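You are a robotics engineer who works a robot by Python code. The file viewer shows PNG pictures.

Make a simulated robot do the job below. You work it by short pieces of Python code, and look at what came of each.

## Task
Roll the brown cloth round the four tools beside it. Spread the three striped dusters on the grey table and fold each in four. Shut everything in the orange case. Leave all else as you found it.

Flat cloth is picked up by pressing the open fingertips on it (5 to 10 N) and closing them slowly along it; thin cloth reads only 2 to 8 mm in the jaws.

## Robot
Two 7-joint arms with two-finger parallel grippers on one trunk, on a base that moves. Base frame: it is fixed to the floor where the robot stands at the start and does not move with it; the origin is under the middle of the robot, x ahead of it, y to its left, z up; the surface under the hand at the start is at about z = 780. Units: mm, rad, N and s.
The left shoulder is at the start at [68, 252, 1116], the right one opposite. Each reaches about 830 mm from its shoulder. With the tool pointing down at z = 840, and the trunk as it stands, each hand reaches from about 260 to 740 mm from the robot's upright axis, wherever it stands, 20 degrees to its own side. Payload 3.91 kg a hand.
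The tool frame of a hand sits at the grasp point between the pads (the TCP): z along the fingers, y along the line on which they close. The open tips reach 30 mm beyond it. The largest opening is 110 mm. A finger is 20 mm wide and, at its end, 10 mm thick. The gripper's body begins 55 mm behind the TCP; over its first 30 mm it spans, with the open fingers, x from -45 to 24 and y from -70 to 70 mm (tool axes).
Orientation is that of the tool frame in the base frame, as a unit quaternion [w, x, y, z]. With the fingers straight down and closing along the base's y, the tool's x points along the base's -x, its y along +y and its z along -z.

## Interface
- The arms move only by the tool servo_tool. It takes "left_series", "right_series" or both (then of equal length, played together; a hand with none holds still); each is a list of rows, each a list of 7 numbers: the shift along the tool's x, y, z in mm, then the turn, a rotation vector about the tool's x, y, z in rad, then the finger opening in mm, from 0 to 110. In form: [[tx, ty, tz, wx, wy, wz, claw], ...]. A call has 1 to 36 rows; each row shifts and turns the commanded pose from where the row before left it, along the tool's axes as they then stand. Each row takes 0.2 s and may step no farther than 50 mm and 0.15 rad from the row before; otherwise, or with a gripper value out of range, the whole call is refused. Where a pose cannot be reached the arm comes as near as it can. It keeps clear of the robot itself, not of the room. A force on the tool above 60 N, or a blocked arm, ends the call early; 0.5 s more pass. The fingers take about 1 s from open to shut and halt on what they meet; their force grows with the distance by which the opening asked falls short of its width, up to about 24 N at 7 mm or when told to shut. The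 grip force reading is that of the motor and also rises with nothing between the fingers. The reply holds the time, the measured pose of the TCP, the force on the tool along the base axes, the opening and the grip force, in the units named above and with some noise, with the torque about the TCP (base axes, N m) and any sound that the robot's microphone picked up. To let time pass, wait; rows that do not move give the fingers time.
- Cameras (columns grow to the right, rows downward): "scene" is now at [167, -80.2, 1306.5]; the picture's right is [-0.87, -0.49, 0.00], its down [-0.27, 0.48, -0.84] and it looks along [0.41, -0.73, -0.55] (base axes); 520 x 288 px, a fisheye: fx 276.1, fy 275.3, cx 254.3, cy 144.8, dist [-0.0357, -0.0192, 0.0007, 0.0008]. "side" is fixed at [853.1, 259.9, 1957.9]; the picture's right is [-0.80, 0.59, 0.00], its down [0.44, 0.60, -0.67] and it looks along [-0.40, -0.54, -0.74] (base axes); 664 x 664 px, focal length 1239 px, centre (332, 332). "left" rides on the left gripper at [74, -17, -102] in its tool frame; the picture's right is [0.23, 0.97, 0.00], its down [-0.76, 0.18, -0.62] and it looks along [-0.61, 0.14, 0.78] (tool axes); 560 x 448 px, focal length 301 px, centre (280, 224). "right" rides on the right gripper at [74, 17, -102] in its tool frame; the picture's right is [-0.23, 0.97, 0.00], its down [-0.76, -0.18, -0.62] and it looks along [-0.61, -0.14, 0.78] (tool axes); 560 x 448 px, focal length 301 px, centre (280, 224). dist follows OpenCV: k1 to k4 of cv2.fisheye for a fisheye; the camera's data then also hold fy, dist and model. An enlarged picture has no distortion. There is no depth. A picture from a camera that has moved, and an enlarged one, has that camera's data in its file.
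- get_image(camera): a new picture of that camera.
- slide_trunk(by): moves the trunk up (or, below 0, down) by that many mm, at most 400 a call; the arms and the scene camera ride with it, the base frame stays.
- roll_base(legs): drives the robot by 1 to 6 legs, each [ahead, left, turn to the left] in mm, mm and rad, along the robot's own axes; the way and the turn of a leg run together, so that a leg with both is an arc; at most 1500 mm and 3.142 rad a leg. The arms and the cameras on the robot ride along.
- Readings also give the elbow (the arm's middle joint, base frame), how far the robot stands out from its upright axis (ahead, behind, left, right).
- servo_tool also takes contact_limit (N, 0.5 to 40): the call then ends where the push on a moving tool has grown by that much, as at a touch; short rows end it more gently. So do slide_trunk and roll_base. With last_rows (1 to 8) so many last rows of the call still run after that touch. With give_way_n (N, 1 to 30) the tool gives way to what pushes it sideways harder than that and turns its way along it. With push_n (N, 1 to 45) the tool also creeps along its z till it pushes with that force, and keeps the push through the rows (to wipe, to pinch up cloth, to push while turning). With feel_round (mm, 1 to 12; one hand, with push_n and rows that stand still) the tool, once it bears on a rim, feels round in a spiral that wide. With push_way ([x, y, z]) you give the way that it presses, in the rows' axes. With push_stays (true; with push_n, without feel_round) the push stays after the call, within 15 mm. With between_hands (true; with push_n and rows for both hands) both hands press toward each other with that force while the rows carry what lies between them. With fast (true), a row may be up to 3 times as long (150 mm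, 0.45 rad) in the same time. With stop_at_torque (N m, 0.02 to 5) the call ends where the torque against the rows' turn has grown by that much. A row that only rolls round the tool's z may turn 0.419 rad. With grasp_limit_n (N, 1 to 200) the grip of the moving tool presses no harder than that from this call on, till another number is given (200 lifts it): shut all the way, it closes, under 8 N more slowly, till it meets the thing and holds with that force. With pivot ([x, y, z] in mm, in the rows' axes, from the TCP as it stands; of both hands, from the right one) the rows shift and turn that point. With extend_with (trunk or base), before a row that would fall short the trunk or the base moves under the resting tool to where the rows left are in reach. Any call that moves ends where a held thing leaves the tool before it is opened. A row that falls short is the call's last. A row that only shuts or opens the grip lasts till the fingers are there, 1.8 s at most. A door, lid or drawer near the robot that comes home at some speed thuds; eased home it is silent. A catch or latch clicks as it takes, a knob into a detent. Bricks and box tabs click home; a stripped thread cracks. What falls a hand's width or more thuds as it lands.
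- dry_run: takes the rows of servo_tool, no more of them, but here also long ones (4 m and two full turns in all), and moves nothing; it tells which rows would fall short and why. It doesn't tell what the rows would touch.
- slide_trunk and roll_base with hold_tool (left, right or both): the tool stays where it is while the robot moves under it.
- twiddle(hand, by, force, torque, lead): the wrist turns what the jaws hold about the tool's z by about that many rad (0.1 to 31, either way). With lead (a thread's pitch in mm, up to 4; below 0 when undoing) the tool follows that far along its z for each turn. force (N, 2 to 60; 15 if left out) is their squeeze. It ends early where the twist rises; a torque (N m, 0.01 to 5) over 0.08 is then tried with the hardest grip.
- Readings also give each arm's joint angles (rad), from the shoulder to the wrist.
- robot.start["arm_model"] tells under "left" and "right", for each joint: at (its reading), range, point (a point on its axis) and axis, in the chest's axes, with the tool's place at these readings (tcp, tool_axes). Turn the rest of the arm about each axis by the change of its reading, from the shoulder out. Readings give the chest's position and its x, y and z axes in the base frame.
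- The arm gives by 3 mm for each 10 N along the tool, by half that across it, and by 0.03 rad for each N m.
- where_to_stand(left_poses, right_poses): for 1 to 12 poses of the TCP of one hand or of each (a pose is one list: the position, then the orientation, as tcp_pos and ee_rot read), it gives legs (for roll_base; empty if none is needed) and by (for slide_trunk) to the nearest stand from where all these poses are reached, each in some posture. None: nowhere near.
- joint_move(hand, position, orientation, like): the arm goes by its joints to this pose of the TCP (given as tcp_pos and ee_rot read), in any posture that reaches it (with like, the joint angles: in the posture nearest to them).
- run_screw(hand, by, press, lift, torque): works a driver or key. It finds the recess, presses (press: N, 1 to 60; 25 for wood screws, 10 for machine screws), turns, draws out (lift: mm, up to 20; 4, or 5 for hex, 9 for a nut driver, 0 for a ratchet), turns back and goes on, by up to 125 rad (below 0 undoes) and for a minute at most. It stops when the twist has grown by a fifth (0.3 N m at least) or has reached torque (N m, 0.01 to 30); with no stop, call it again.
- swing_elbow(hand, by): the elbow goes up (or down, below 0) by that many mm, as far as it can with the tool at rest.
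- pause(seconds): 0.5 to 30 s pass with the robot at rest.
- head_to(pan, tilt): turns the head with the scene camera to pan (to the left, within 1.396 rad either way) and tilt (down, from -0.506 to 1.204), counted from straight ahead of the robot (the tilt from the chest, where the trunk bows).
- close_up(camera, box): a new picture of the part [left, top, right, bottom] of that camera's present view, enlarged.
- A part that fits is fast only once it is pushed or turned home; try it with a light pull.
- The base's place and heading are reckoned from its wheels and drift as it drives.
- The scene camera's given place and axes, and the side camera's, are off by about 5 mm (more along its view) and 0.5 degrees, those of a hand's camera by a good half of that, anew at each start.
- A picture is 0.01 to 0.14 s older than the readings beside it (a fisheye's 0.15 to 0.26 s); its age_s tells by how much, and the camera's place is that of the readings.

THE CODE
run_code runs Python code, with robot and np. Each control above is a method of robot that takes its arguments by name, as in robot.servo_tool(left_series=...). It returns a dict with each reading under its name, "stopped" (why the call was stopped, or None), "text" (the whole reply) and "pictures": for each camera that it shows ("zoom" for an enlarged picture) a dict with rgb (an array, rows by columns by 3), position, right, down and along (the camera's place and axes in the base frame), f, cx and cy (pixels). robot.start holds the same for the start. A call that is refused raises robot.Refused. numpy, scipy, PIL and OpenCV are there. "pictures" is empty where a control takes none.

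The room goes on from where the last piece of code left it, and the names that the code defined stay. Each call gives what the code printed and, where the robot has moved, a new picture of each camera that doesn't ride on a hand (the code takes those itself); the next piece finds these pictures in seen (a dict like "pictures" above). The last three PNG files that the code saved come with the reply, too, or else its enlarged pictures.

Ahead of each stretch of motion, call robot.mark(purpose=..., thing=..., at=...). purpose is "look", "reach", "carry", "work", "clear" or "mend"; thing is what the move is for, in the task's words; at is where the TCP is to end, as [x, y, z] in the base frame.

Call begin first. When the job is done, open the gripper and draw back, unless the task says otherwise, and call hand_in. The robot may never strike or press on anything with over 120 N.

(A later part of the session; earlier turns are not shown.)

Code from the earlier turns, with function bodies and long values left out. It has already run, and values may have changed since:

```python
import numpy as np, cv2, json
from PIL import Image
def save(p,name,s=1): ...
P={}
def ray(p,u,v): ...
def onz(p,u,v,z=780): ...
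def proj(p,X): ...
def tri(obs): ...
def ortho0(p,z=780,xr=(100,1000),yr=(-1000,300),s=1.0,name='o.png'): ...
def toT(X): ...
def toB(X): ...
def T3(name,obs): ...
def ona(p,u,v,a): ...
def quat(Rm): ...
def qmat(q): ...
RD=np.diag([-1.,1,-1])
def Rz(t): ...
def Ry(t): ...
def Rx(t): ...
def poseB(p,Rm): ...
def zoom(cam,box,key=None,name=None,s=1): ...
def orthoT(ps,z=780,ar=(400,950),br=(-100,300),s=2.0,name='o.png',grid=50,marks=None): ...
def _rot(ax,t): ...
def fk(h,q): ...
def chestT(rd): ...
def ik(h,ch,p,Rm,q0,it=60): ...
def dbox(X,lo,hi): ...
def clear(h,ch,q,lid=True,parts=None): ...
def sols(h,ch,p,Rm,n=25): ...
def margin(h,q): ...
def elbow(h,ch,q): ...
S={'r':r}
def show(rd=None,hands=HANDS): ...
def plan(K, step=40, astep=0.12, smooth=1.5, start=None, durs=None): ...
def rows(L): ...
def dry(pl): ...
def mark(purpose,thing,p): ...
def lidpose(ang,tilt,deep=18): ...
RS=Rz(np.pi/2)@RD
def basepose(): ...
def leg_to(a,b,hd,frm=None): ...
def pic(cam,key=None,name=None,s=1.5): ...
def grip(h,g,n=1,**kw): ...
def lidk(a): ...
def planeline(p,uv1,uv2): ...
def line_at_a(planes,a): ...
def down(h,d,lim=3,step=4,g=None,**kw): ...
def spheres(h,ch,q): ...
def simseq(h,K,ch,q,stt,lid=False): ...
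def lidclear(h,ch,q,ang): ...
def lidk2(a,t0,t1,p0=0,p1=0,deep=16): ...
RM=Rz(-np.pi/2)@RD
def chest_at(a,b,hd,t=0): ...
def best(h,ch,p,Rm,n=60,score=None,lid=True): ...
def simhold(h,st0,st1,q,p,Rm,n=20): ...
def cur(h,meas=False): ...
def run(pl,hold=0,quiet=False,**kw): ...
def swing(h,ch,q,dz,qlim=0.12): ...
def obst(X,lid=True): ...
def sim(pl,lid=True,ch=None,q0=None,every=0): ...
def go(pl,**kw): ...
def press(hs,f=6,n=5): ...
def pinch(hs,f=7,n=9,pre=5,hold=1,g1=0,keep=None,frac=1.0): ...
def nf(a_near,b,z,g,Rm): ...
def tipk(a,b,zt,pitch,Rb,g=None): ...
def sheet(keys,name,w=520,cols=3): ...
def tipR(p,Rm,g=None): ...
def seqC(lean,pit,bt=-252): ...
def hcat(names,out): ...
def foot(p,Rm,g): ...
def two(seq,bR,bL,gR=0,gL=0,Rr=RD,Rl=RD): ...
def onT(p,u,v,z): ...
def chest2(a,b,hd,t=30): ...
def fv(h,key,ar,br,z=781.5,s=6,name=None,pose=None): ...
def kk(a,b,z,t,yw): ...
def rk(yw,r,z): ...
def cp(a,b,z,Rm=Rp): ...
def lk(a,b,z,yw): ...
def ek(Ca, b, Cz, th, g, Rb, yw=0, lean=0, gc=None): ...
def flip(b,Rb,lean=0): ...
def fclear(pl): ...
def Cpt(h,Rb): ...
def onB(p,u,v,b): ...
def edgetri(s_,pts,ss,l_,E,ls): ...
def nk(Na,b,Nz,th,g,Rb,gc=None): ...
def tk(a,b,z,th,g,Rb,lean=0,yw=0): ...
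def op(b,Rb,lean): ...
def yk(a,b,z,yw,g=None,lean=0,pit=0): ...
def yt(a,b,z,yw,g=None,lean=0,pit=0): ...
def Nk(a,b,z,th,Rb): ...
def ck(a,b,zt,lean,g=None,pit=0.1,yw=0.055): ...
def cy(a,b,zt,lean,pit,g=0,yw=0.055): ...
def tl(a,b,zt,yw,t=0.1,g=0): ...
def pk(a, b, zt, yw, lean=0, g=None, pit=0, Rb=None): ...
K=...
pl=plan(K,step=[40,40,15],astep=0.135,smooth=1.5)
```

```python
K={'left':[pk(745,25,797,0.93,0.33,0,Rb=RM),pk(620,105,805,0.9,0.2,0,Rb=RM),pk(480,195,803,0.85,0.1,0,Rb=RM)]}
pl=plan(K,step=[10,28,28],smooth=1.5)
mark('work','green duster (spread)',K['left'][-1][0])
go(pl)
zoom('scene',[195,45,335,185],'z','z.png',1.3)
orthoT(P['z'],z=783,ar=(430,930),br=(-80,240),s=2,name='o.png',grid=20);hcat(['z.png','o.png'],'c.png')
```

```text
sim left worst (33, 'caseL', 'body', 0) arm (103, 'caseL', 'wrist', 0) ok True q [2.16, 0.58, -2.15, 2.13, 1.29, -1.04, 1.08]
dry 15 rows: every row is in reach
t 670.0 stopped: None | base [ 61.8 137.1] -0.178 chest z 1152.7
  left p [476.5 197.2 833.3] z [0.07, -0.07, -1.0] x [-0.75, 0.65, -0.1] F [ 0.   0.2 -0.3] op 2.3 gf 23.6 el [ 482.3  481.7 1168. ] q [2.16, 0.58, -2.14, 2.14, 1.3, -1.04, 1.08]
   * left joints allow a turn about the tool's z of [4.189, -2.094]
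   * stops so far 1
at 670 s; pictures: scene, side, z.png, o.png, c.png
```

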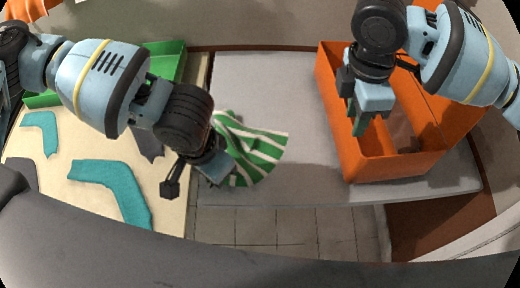

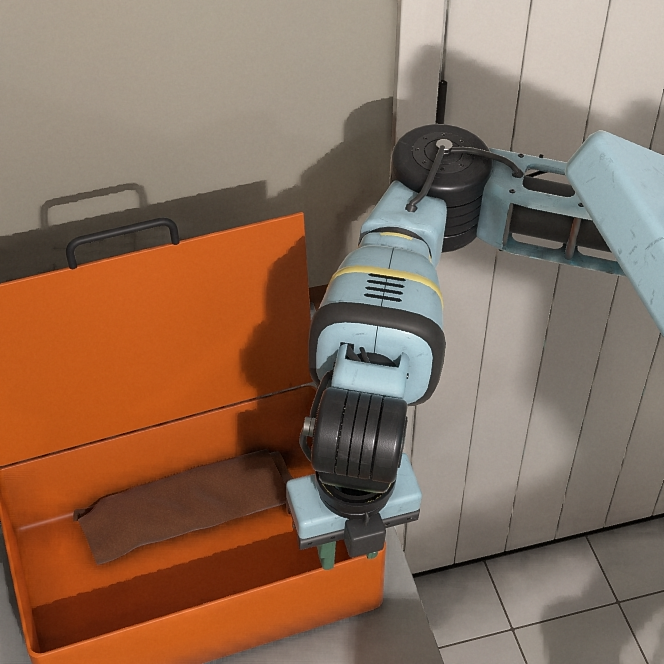

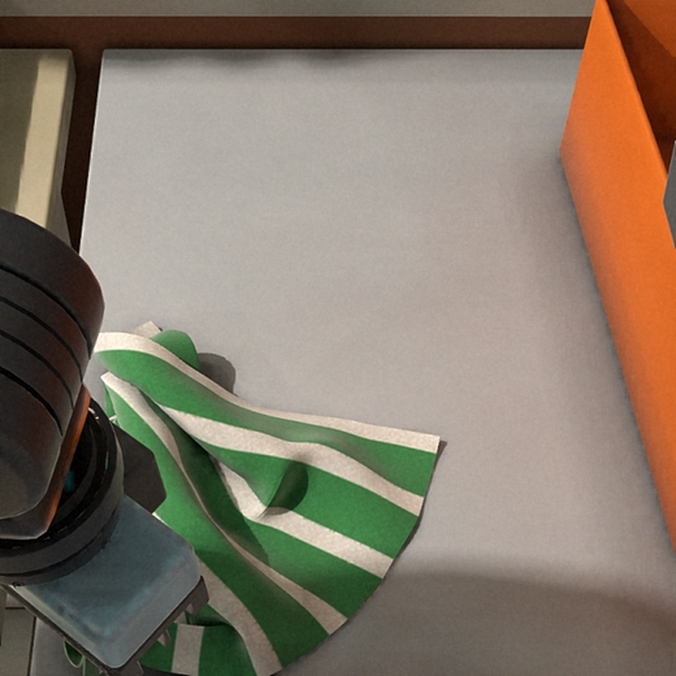

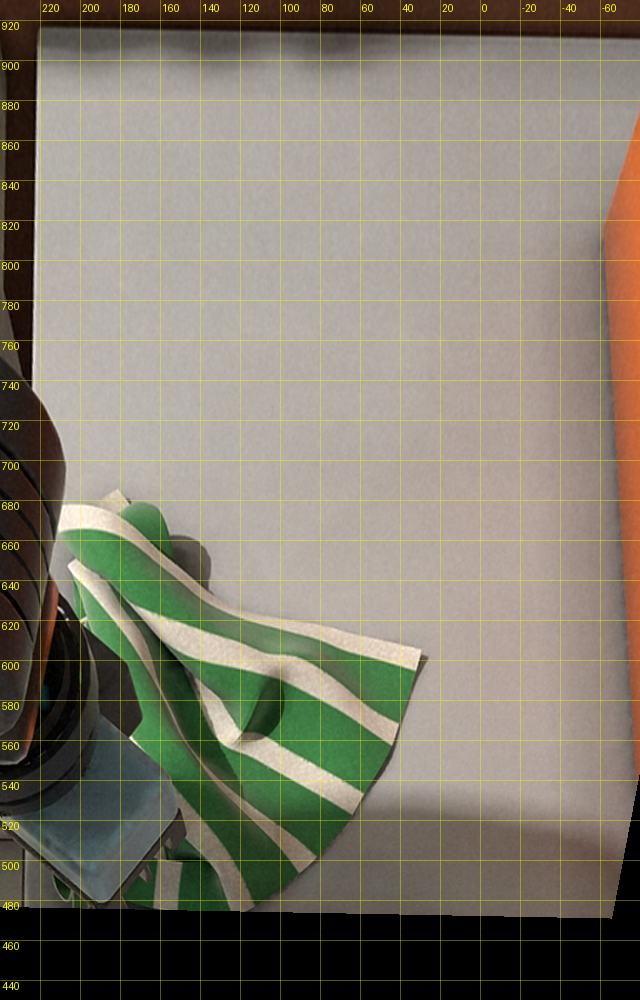

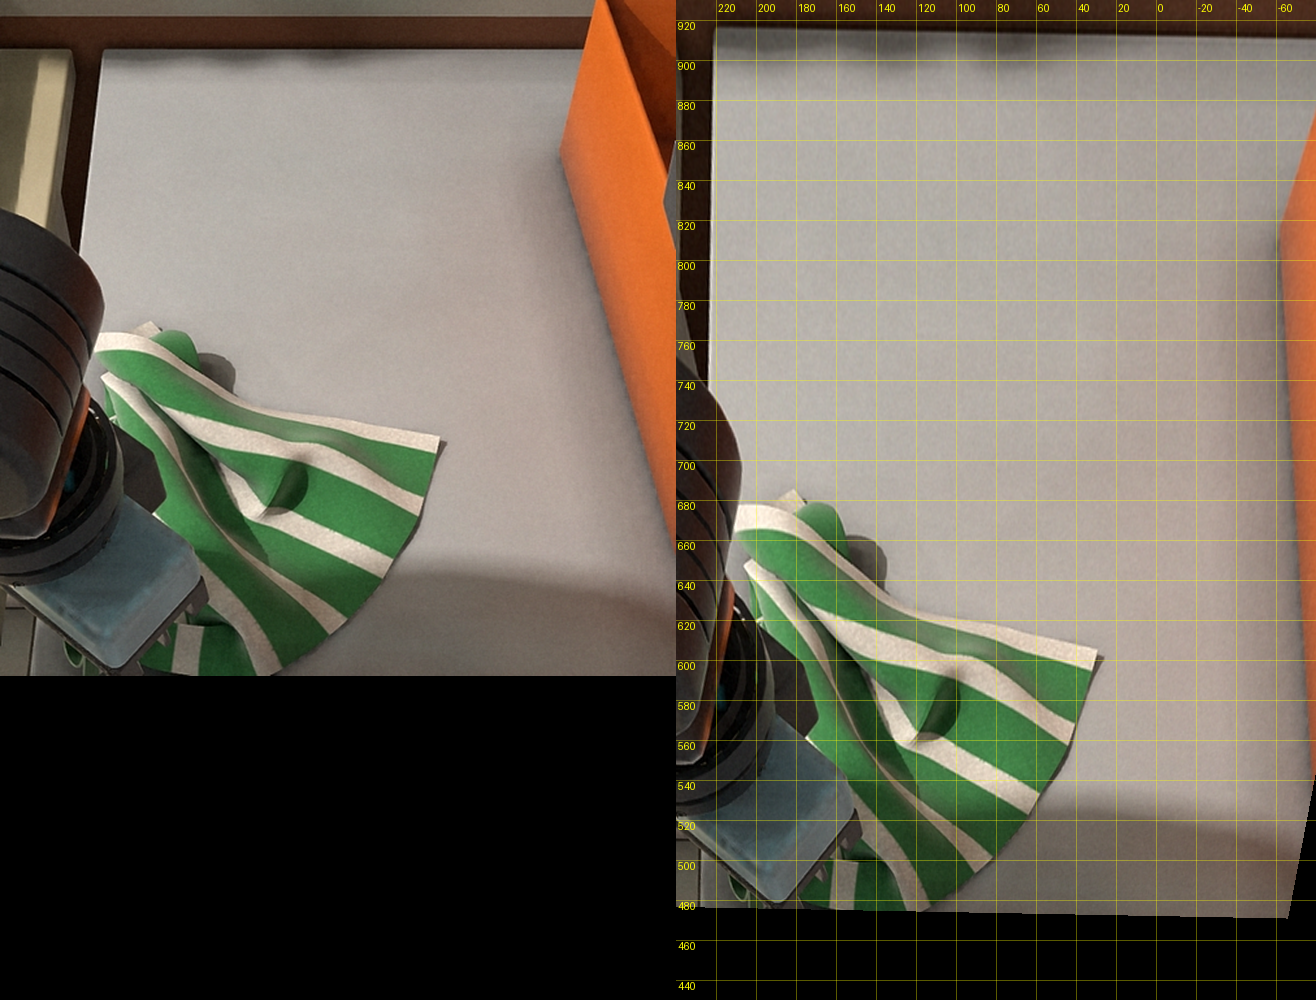

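```python
K={'right':[pk(555,10,900,0.7,0.05,32,Rb=RS),pk(592,55,830,1.4,0,32,Rb=RS),pk(593,57,803,1.42,0,32,Rb=RS)]}
pl=plan(K,step=[40,35,15],astep=0.135,smooth=1.2)
mark('reach','green duster, second corner',K['right'][-1][0])
go(pl)
pic('right','r','r.png',1);fv('right','r',(540,640),(0,110),z=781,s=5,name='a.png',pose=pk(593,57,782,1.42,0,32,Rb=RS));hcat(['r.png','a.png'],'c.png')
```

```text
sim right worst (64, 'caseL', 'body', 13) arm (65, 'lid', 'elbow', 3) ok True q [1.86, 0.08, -1.7, 1.22, 1.46, -1.38, -2.01]
dry 14 rows: every row is in reach
t 673.0 stopped: None | base [ 61.8 137.1] -0.178 chest z 1155.6
  right p [593.3  56.7 832.3] z [-0.0, -0.0, -1.0] x [0.99, -0.15, -0.0] F [-0.6 -0.2 -0.5] op 32.4 gf 0.1 el [ 399.1 -174.8 1083.1] q [1.84, 0.07, -1.69, 1.2, 1.45, -1.39, -2.02]
   * right joints allow a turn about the tool's z of [5.061, -0.873]
   * stops so far 1
at 673 s; pictures: scene, side, r.png, a.png, c.png
```

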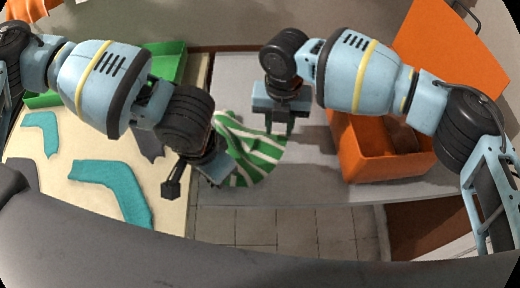

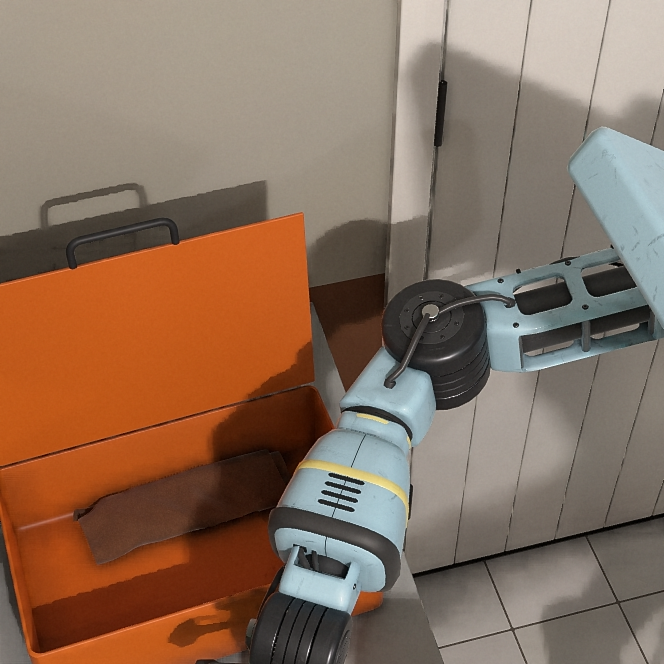

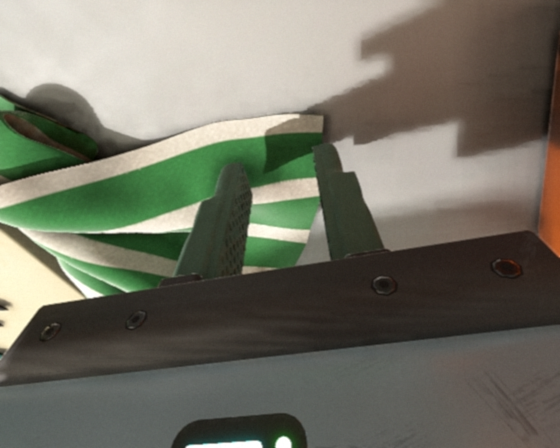

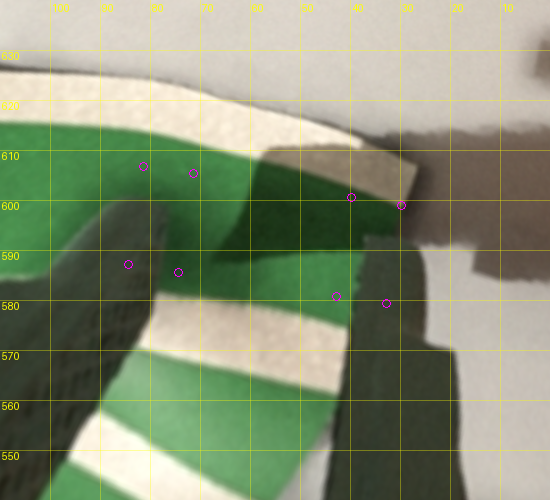

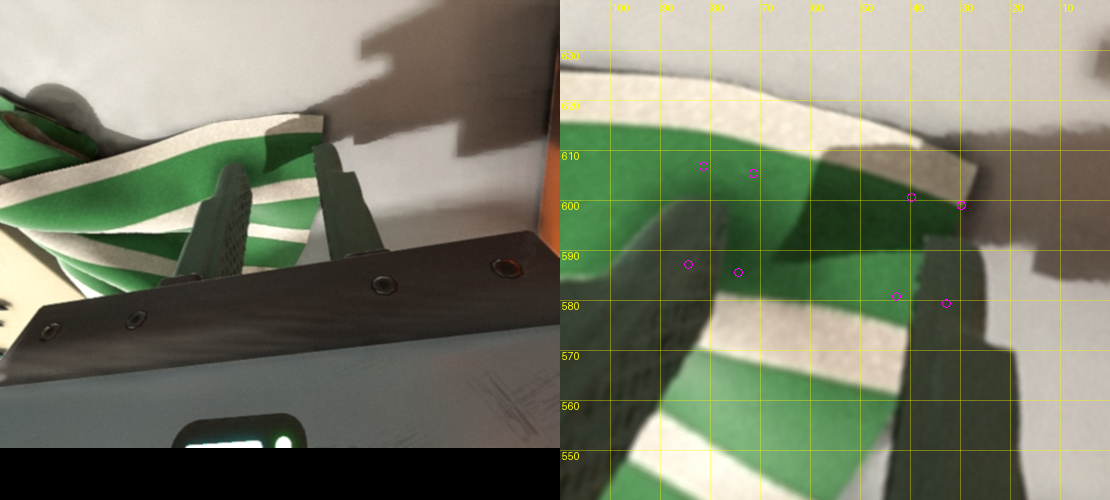

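```python
run(plan({'right':[pk(598,54,783,1.31,0,32,Rb=RS)]},step=8,smooth=0.3),quiet=True)
pinch(['right'],f=6,n=7,pre=3)
zoom('right',[180,90,380,250],'rz','a.png',1)
```

```text
t 677.8 stopped: None | base [ 61.7 137. ] -0.178 chest z 1155.6
  right p [597.8  54.7 810.3] z [0.01, 0.0, -1.0] x [0.97, -0.26, 0.01] F [-1.3 -0.6  5.5] op 2.3 gf 23.9 el [ 396.6 -171.3 1068.9] q [1.8, 0.06, -1.69, 1.16, 1.41, -1.35, -1.94]
   * left_mean force [-0.26, 0.53, -0.05]
   * right_mean force [-0.35, 0.34, 5.41]
   * right joints allow a turn about the tool's z of [5.061, -1.047]
   * stops so far 1
at 678 s; pictures: scene, side, a.png
```

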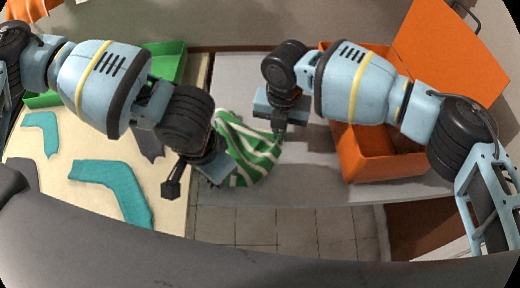

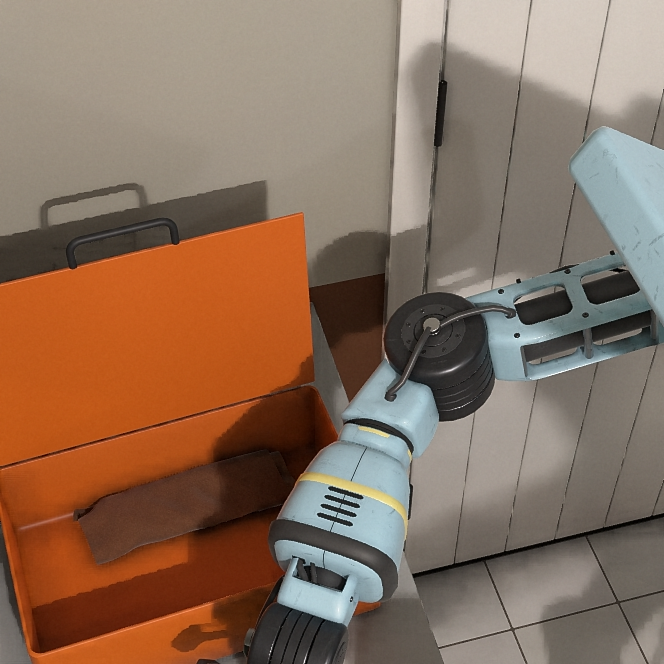

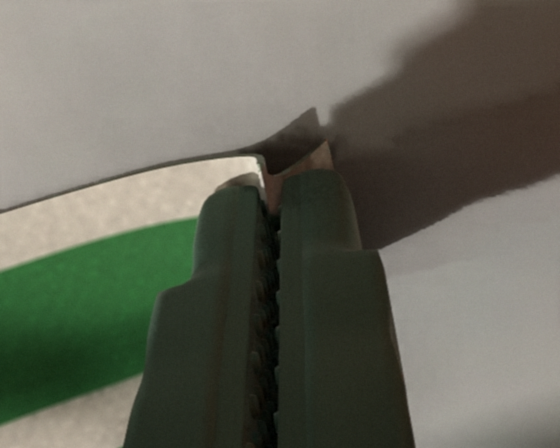

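```python
K={'left':[pk(490,195,830,0.8,0.1,0,Rb=RM),pk(570,203,930,0.4,0.05,0,0.1,Rb=RM),pk(640,208,1035,0,0,0,0.25,Rb=RM)],
   'right':[pk(598,50,812,1.2,0,0,Rb=RS),pk(620,15,925,0.6,0.03,0,0.1,Rb=RS),pk(640,0,1035,0,0,0,0.25,Rb=RS)]}
pl=plan(K,step=[16,30,30],astep=0.13,smooth=1.5)
mark('work','green duster (spread)',K['left'][-1][0])
go(pl,hold=3)
zoom('scene',[170,10,350,170],'z','z.png',1.5)
```

```text
sim left worst (105, 'cream', 'body', 0) arm (191, 'table', 'wrist', 0) ok True q [2.52, 0.58, -1.94, 1.72, 1.73, -1.35, -0.31]
 sim right worst (58, 'caseL', 'body', 3) arm (67, 'caseL', 'fore', 0) ok True q [2.16, 0.25, -1.47, 1.37, 1.48, -1.58, -0.63]
dry 14 rows: every row is in reach
t 681.3 stopped: None | base [ 61.8 137.1] -0.178 chest z 1155.1
  left p [ 632.8  207.1 1063.6] z [0.25, 0.0, -0.97] x [0.0, 1.0, 0.0] F [-0.4  0.9 -0.1] op 2.3 gf 24.7 el [ 454.1  485.8 1274. ] q [2.51, 0.59, -1.93, 1.73, 1.72, -1.36, -0.31]
  right p [ 633.4    0.4 1062.4] z [0.24, -0.0, -0.97] x [0.01, -1.0, 0.01] F [-0.4 -0.  -0.5] op 2.3 gf 24.2 el [ 388.7 -229.  1194.9] q [2.16, 0.24, -1.47, 1.36, 1.47, -1.59, -0.64]
   * left_mean force [-0.09, 0.93, 0.17]
   * right_mean force [-0.4, 0.07, -0.44]
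   * left joints allow a turn about the tool's z of [2.618, -3.316]
   * right joints allow a turn about the tool's z of [3.665, -2.269]
   * stops so far 1
at 681 s; pictures: scene, side, z.png
```

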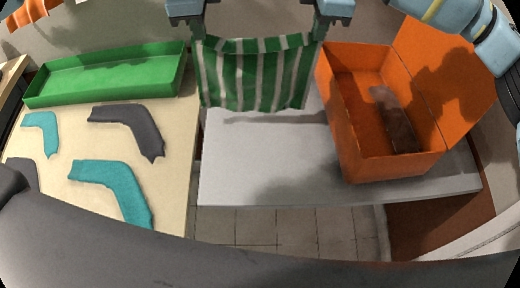

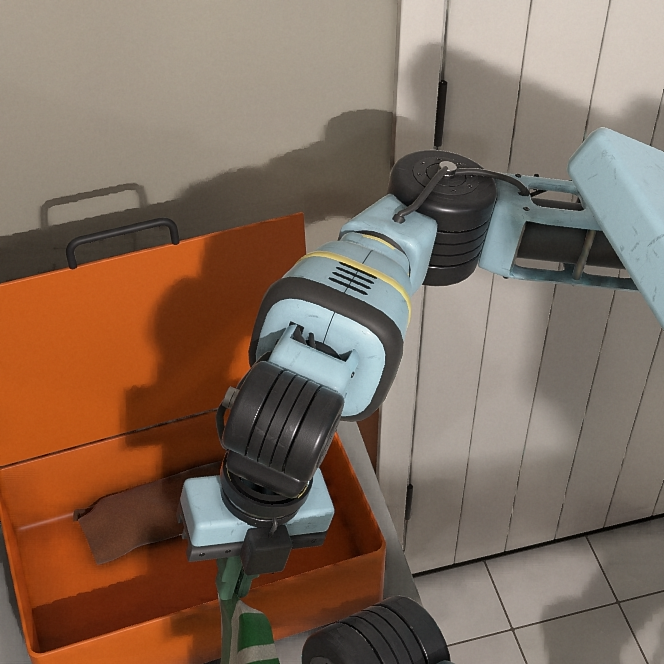

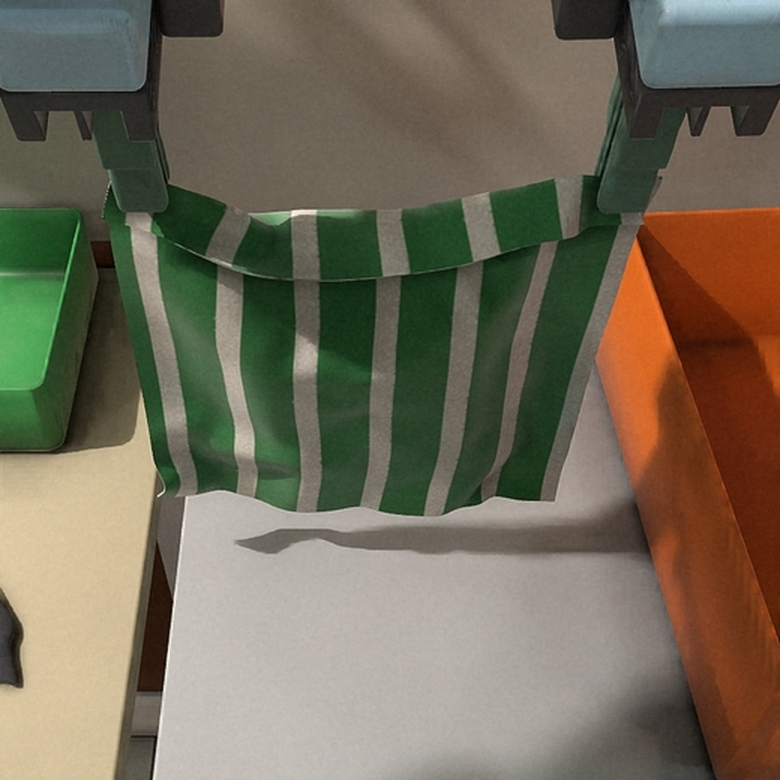

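```python
def onA(p,u,v,a):
    o=toT(p['position']);d=toT(np.array(p['position'])+ray(p,u,v))-o if not isinstance(ray(p,u,v),tuple) else None
    return o+d*(a-o[0])/d[0]
for nm,(u,v) in {'BL':(160,497),'BR':(555,501),'Bmid':(370,508),'TL':(104,212),'TR':(658,190),'topmid':(360,210),'hem mid':(360,280)}.items():
    print(nm,[onA(P['z'],u/1.5,v/1.5,a).round(0).tolist() for a in (635,650)])
print(onT(P['z'],235/1.5,543/1.5,780),onT(P['z'],480/1.5,540/1.5,780))
pic('left','l','l.png',1); pic('right','r','r.png',1); hcat(['l.png','r.png'],'lr.png')
```

```text
BL [[635.0, 227.0, 842.0], [650.0, 231.0, 825.0]]
BR [[635.0, -4.0, 833.0], [650.0, -9.0, 815.0]]
Bmid [[635.0, 105.0, 829.0], [650.0, 104.0, 811.0]]
TL [[635.0, 220.0, 1029.0], [650.0, 224.0, 1019.0]]
TR [[635.0, -16.0, 1037.0], [650.0, -22.0, 1026.0]]
topmid [[635.0, 110.0, 1029.0], [650.0, 110.0, 1018.0]]
hem mid [[635.0, 110.0, 992.0], [650.0, 110.0, 980.0]]
[648.8 190.5 780. ] [648.2  33.8 780. ]
at 683 s; pictures: l.png, r.png, lr.png
```

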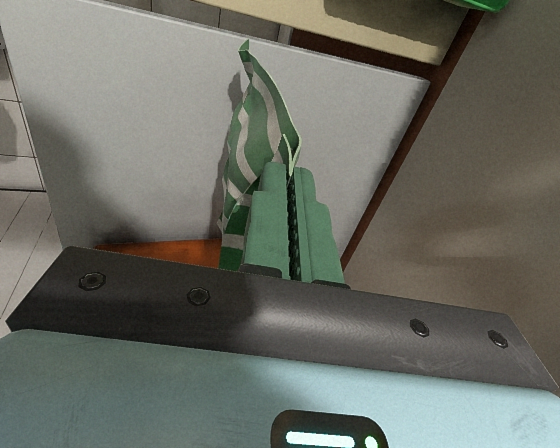

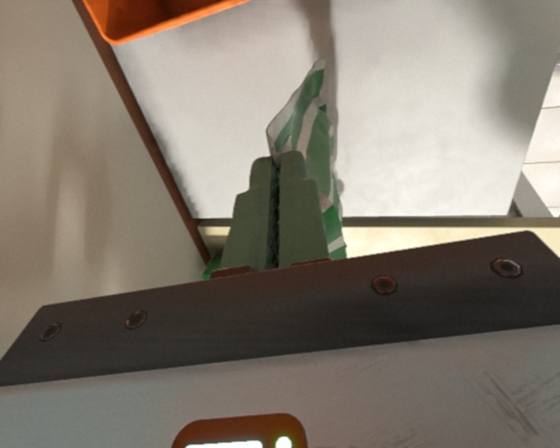

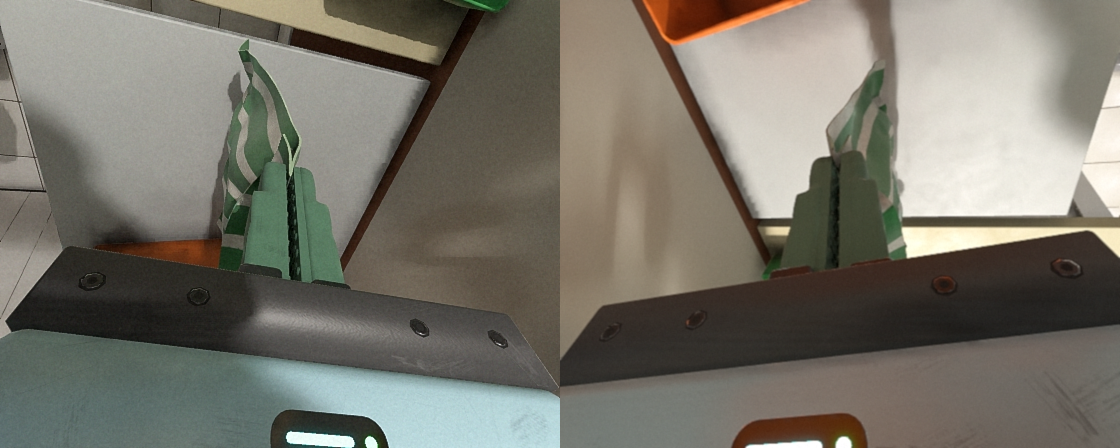

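```python
def two2(L,bl,br): return {'left':[tk(a,bl,z,p,g,RM) for a,z,p,g in L],'right':[tk(a,br,z,p,g,RS,lean=0.06) for a,z,p,g in L]}
K=two2([(742,1025,0.3,0),(735,985,0.3,0),(615,880,0.1,0),(535,823,-0.15,0),(503,813,-0.25,0)],208,-5)
pl=plan(K,step=[30,18,26,24,16],smooth=1.5)
go(pl,hold=1)
zoom('scene',[185,80,325,210],'z','z.png',1.2)
orthoT(P['z'],z=782,ar=(420,740),br=(-60,250),s=2,name='o.png',grid=20);hcat(['z.png','o.png'],'c.png')
pic('left','l','l.png',1); pic('right','r','r.png',1); hcat(['l.png','r.png'],'lr.png');Image.open('c.png').save('c.png')
```

```text
sim left worst (101, 'table', 'body', 19) arm (148, 'rail', 'wrist', 4) ok True q [2.1, 0.58, -2.04, 1.82, 1.8, -1.19, -0.26]
 sim right worst (36, 'caseL', 'cam', 19) arm (73, 'lid', 'elbow', 17) ok True q [1.81, 0.28, -1.64, 1.48, 1.56, -1.61, -0.54]
dry 19 rows: every row is in reach
t 686.9 stopped: None | base [ 61.8 137.1] -0.178 chest z 1154.6
  left p [510.  208.5 842.7] z [-0.25, 0.0, -0.97] x [0.0, 1.0, 0.0] F [-1.2 -0.3 -0.5] op 2.3 gf 23.8 el [ 484.5  479.4 1155.4] q [2.1, 0.58, -2.04, 1.82, 1.8, -1.2, -0.27]
  right p [510.1  -1.9 841.6] z [-0.25, -0.05, -0.97] x [0.01, -1.0, 0.05] F [-0.5 -0.2 -0.5] op 2.3 gf 24.1 el [ 379.9 -239.8 1075.1] q [1.81, 0.28, -1.64, 1.48, 1.57, -1.6, -0.54]
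   * left joints allow a turn about the tool's z of [2.618, -3.491]
   * right joints allow a turn about the tool's z of [3.491, -2.443]
   * stops so far 1
at 687 s; pictures: scene, side, r.png, lr.png, c.png
```

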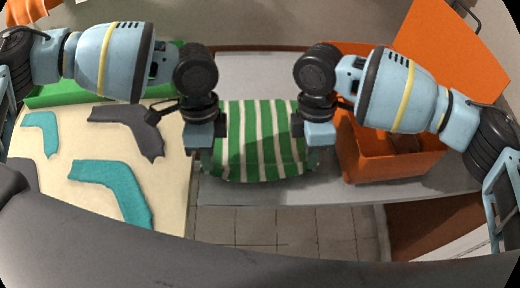

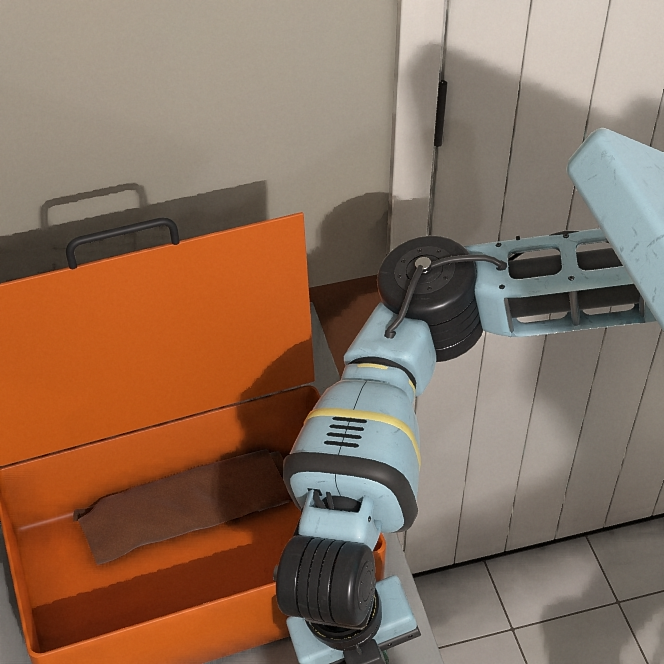

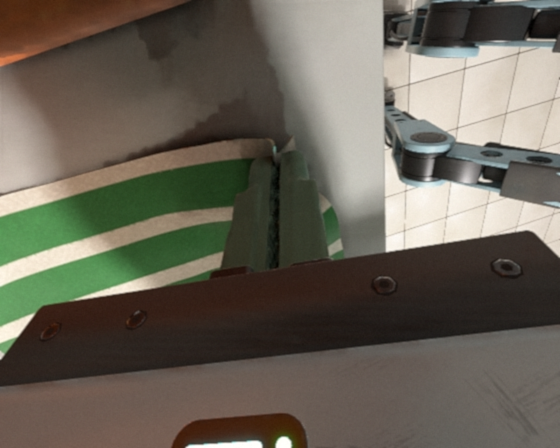

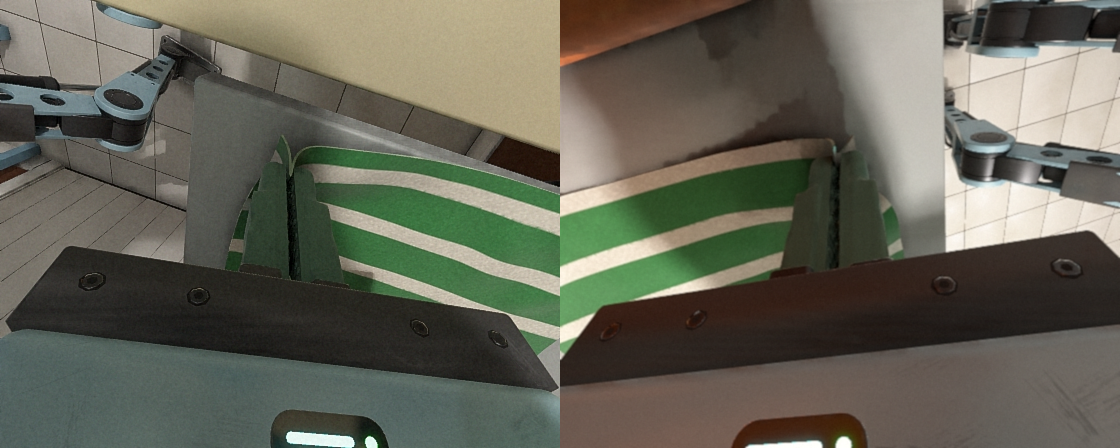

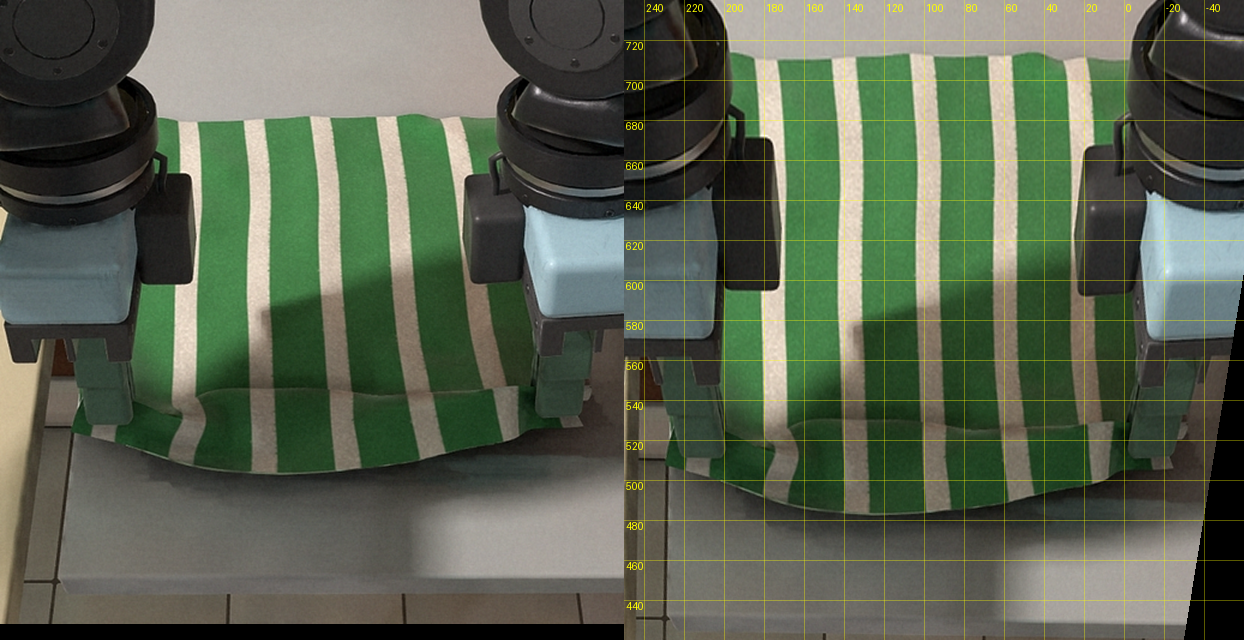

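```python
K={'left':[tk(497,200,800,-0.12,0,RM),tk(495,199,783,0,0,RM)],'right':[tk(497,-12,800,-0.12,0,RS,lean=0.14),tk(495,-13,783.5,0,0,RS,lean=0.2)]}
pl=plan(K,step=[10,7],smooth=0.7)
go(pl,quiet=True)
pinch(['left','right'],f=2,n=6,pre=2,hold=0,g1=34,keep=(1,0,0),frac=1.2)
zoom('scene',[185,80,325,210],'z','z.png',1.2)
orthoT(P['z'],z=782,ar=(420,740),br=(-60,250),s=2,name='o.png',grid=20);hcat(['z.png','o.png'],'c.png')
pic('left','l','l.png',1); pic('right','r','r.png',1); hcat(['l.png','r.png'],'lr.png');Image.open('c.png').save('c.png')
```

```text
sim left worst (87, 'table', 'body', 6) arm (171, 'table', 'wrist', 6) ok True q [2.11, 0.54, -2.14, 1.99, 1.42, -1.07, 0.08]
 sim right worst (19, 'caseL', 'cam', 6) arm (59, 'caseL', 'fore', 6) ok True q [1.82, 0.29, -1.77, 1.69, 1.28, -1.54, -0.3]
dry 6 rows: every row is in reach
t 690.5 stopped: None | base [ 61.8 137.1] -0.178 chest z 1155.3
  left p [474.2 199.2 810.5] z [0.01, -0.0, -1.0] x [0.0, 1.0, -0.0] F [-0.5  0.1  0. ] op 33.6 gf 0.0 el [ 487.8  467.7 1153.9] q [2.1, 0.54, -2.15, 2.06, 1.35, -1.06, 0.17]
  right p [475.   -7.8 811.2] z [0.0, -0.2, -0.98] x [-0.0, -0.98, 0.2] F [ 0.1 -0.1  2.2] op 33.4 gf 0.0 el [ 372.8 -252.1 1069. ] q [1.8, 0.32, -1.77, 1.77, 1.25, -1.55, -0.24]
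   * left joints allow a turn about the tool's z of [3.142, -2.967]
   * right joints allow a turn about the tool's z of [3.491, -2.793]
   * stops so far 1
at 691 s; pictures: scene, side, r.png, lr.png, c.png
```

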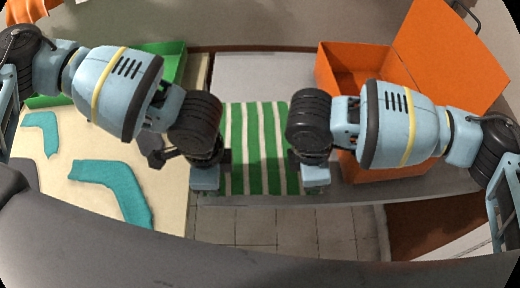

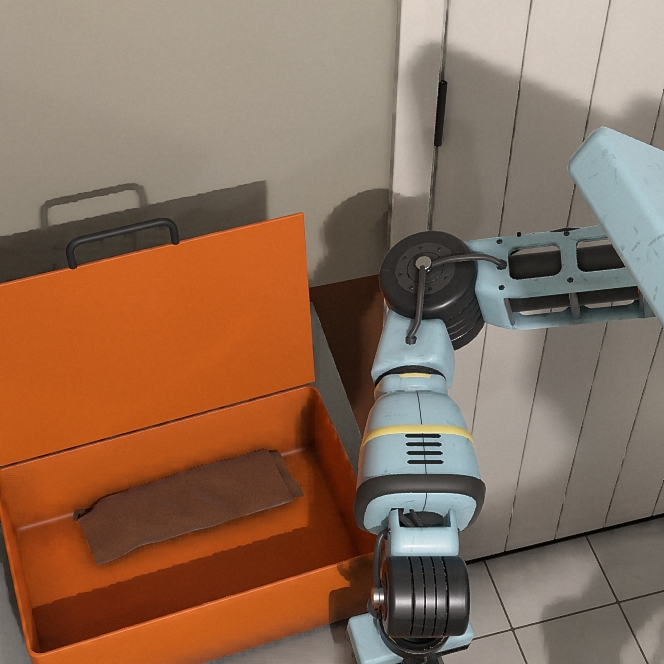

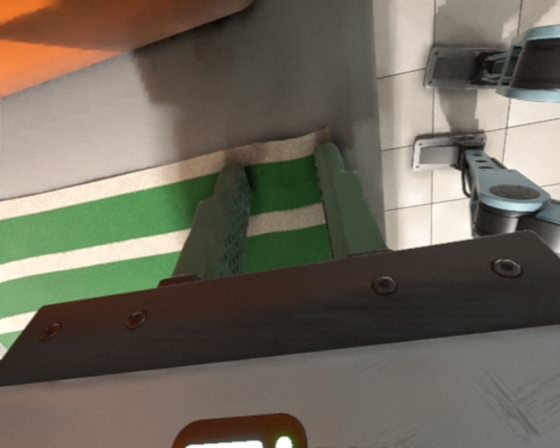

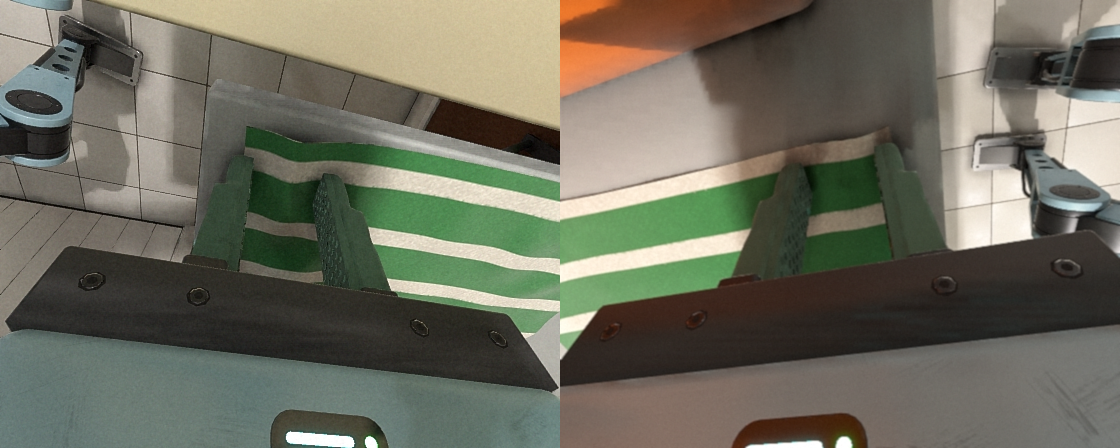

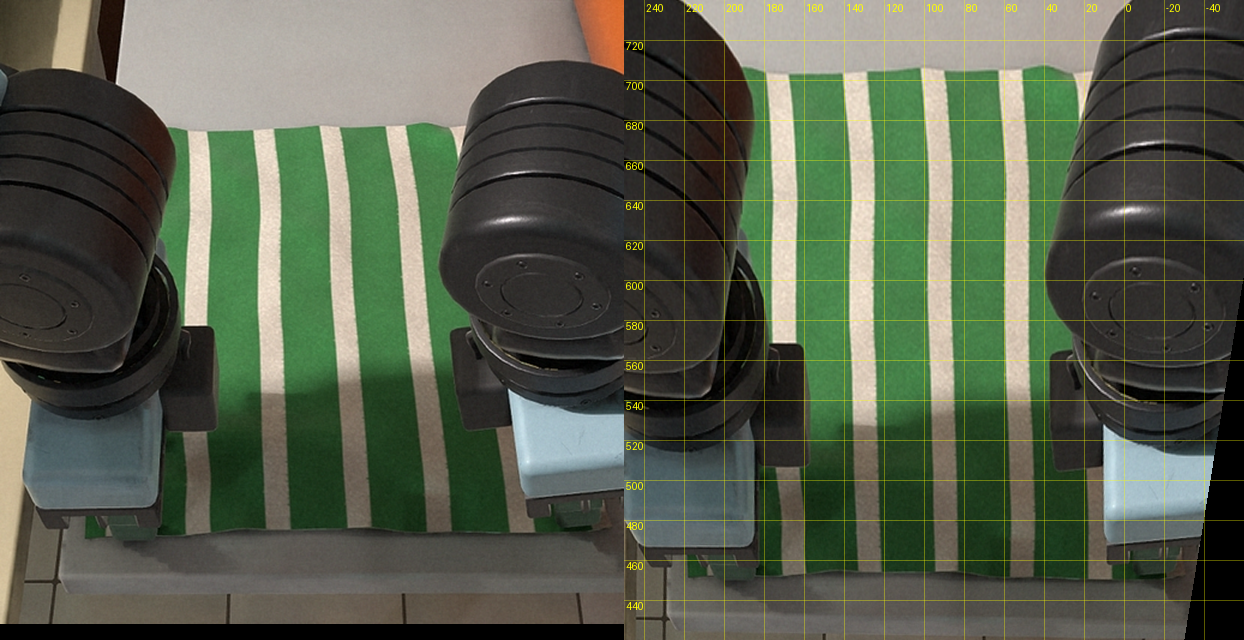

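```python
RN=Rz(np.pi)@RD
K={'left':[pk(476,199,808,0,0,34,Rb=RM),pk(590,160,835,-0.8,0,34,Rb=RM),pk(678,100,815,-np.pi/2,0,34,Rb=RM)],
   'right':[pk(475,-11,808,0,0.18,34,Rb=RS),pk(476,35,835,-0.8,0.05,34,Rb=RS),pk(482,96,815,-np.pi/2,0,34,Rb=RS)]}
pl=plan(K,step=[14,35,35],astep=0.135,smooth=1.2)
mark('reach','green duster, middle line',K['right'][-1][0])
go(pl,hold=2)
zoom('scene',[185,80,325,210],'z','z.png',1.2)
orthoT(P['z'],z=782,ar=(420,740),br=(-60,250),s=2,name='o.png',grid=20)
pic('left','l','l.png',1); pic('right','r','r.png',1); hcat(['l.png','r.png'],'lr.png')
fv('left','l',(420,740),(-60,250),z=781,s=2,name='a.png');fv('right','r',(420,740),(-60,250),z=781,s=2,name='b.png');hcat(['o.png','a.png','b.png'],'c.png')
```

```text
sim left worst (84, 'table', 'body', 0) arm (166, 'caseL', 'wrist', 15) ok True q [1.99, 0.14, -1.93, 0.99, 1.75, -1.25, -2.13]
 sim right worst (19, 'caseL', 'cam', 0) arm (59, 'caseN', 'fore', 0) ok True q [1.7, 0.15, -1.54, 1.67, 1.25, -1.58, 1.34]
dry 15 rows: every row is in reach
t 694.1 stopped: None | base [ 61.8 137.1] -0.178 chest z 1154.5
  left p [678.3 100.4 843.6] z [-0.0, 0.01, -1.0] x [1.0, 0.01, -0.0] F [-0.7  0.4 -0.4] op 33.8 gf 0.0 el [ 497.5  332.2 1122.9] q [1.99, 0.14, -1.92, 0.99, 1.74, -1.26, -2.12]
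  right p [481.3  96.4 843.4] z [-0.0, -0.0, -1.0] x [-1.0, -0.0, 0.0] F [-0.5 -0.1 -0.4] op 33.6 gf 0.0 el [ 383.3 -195.6 1039. ] q [1.7, 0.14, -1.54, 1.67, 1.25, -1.59, 1.34]
   * left_mean force [-0.53, 0.42, -0.51]
   * right_mean force [-0.43, 0.14, -0.45]
   * left joints allow a turn about the tool's z of [0.873, -5.236]
   * right joints allow a turn about the tool's z of [1.92, -4.363]
   * stops so far 1
at 694 s; pictures: scene, side, a.png, b.png, c.png
```

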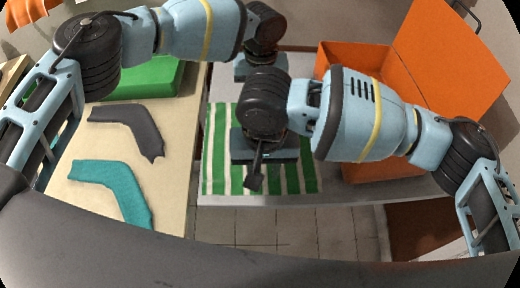

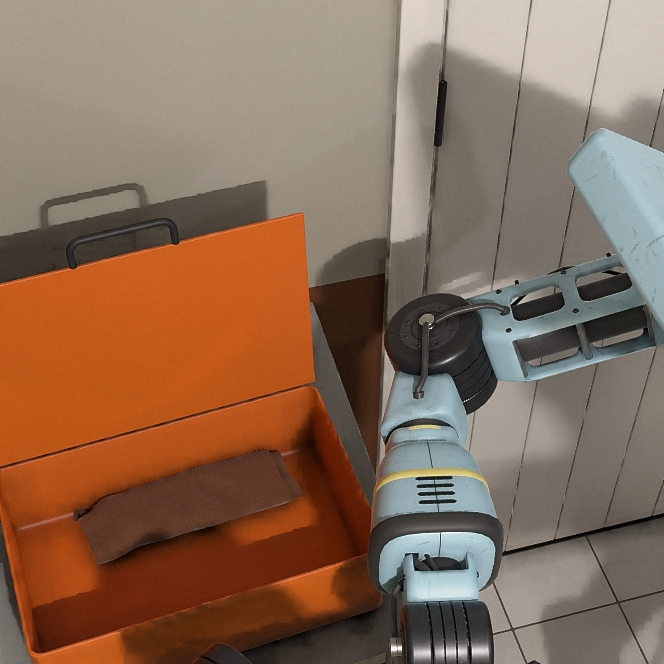

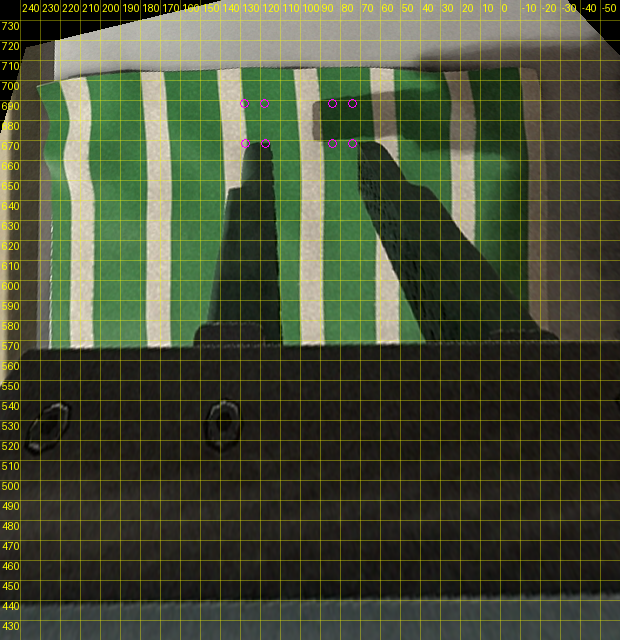

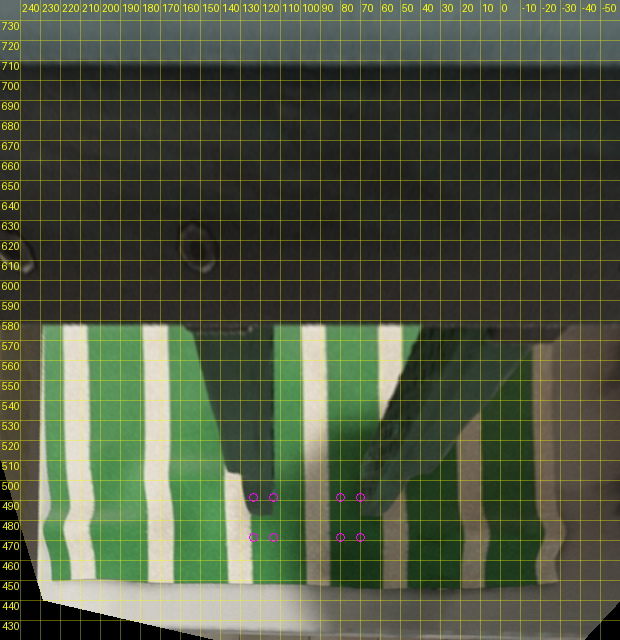

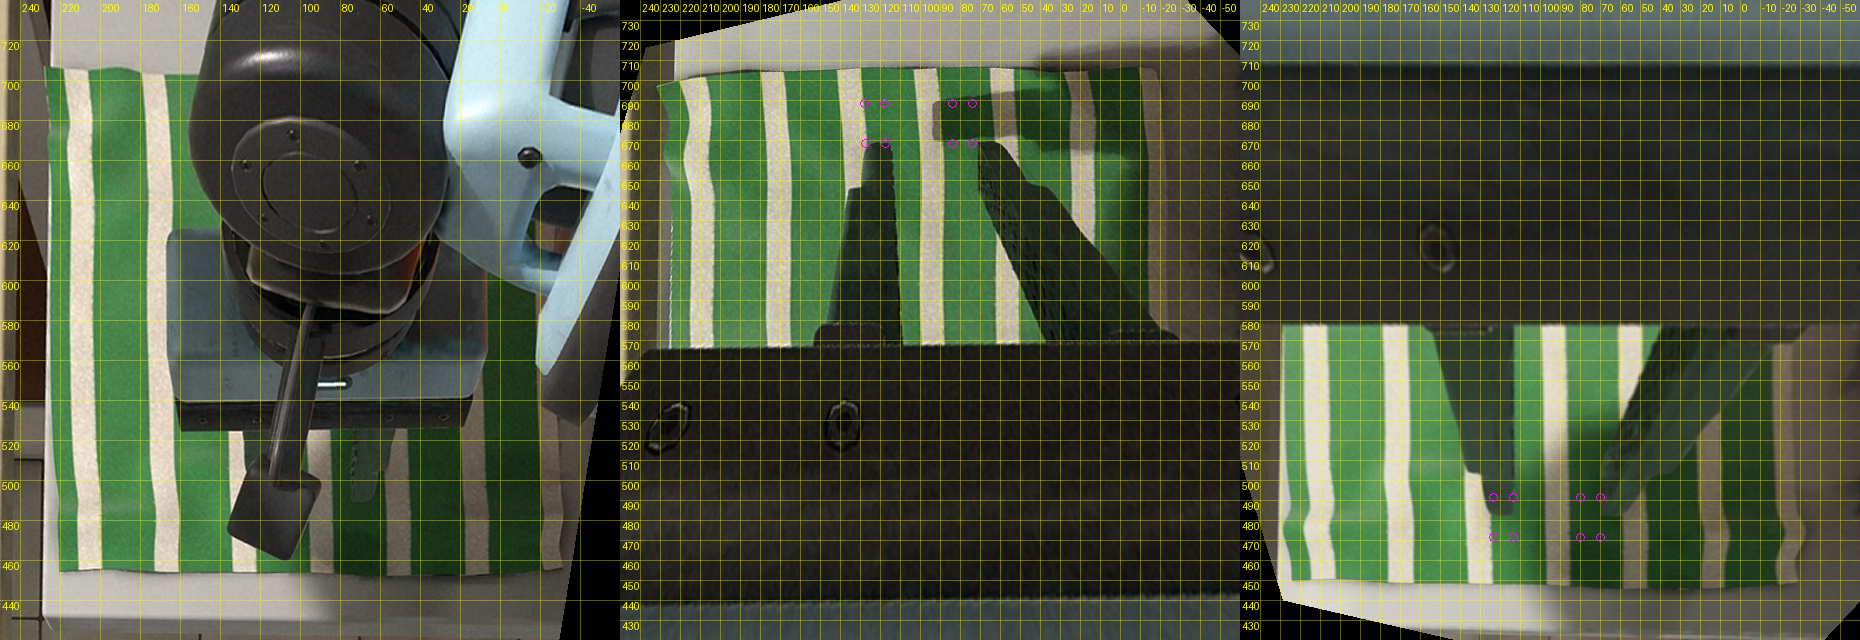

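```python
K={'left':[pk(680,104,784,-np.pi/2-0.02,0,34,Rb=RM)],'right':[pk(474,98,784,-np.pi/2-0.02,0,34,Rb=RS)]}
run(plan(K,step=10,smooth=0.6),quiet=True)
pic('left','l');pic('right','r')
for h,k,n in (('left','l','a.png'),('right','r','b.png')):
    p_,R_,_=cur(h,True);fv(h,k,(p_[0]-30,p_[0]+30),(60,140),z=p_[2]-31,s=7,name=n,pose=(p_,R_,S['r'][h+'_opening']))
hcat(['a.png','b.png'],'c.png');show()
```

```text
t 695.3 stopped: None | base [ 61.8 137.1] -0.178 chest z 1154.5
  left p [680.4 102.9 814.3] z [-0.0, -0.0, -1.0] x [1.0, -0.03, -0.0] F [-1.2 -0.  -0.3] op 33.8 gf 0.0 el [ 494.7  327.9 1103.2] q [1.93, 0.13, -1.91, 0.93, 1.71, -1.23, -2.19]
  right p [474.7  97.4 813.1] z [-0.0, -0.0, -1.0] x [-1.0, 0.01, 0.0] F [-0.5 -0.2 -0.5] op 33.6 gf 0.0 el [ 377.6 -194.4 1021.9] q [1.64, 0.14, -1.57, 1.66, 1.19, -1.55, 1.35]
   * left joints allow a turn about the tool's z of [0.698, -5.236]
   * right joints allow a turn about the tool's z of [1.92, -4.363]
   * stops so far 1
at 695 s; pictures: scene, side, a.png, b.png, c.png
```

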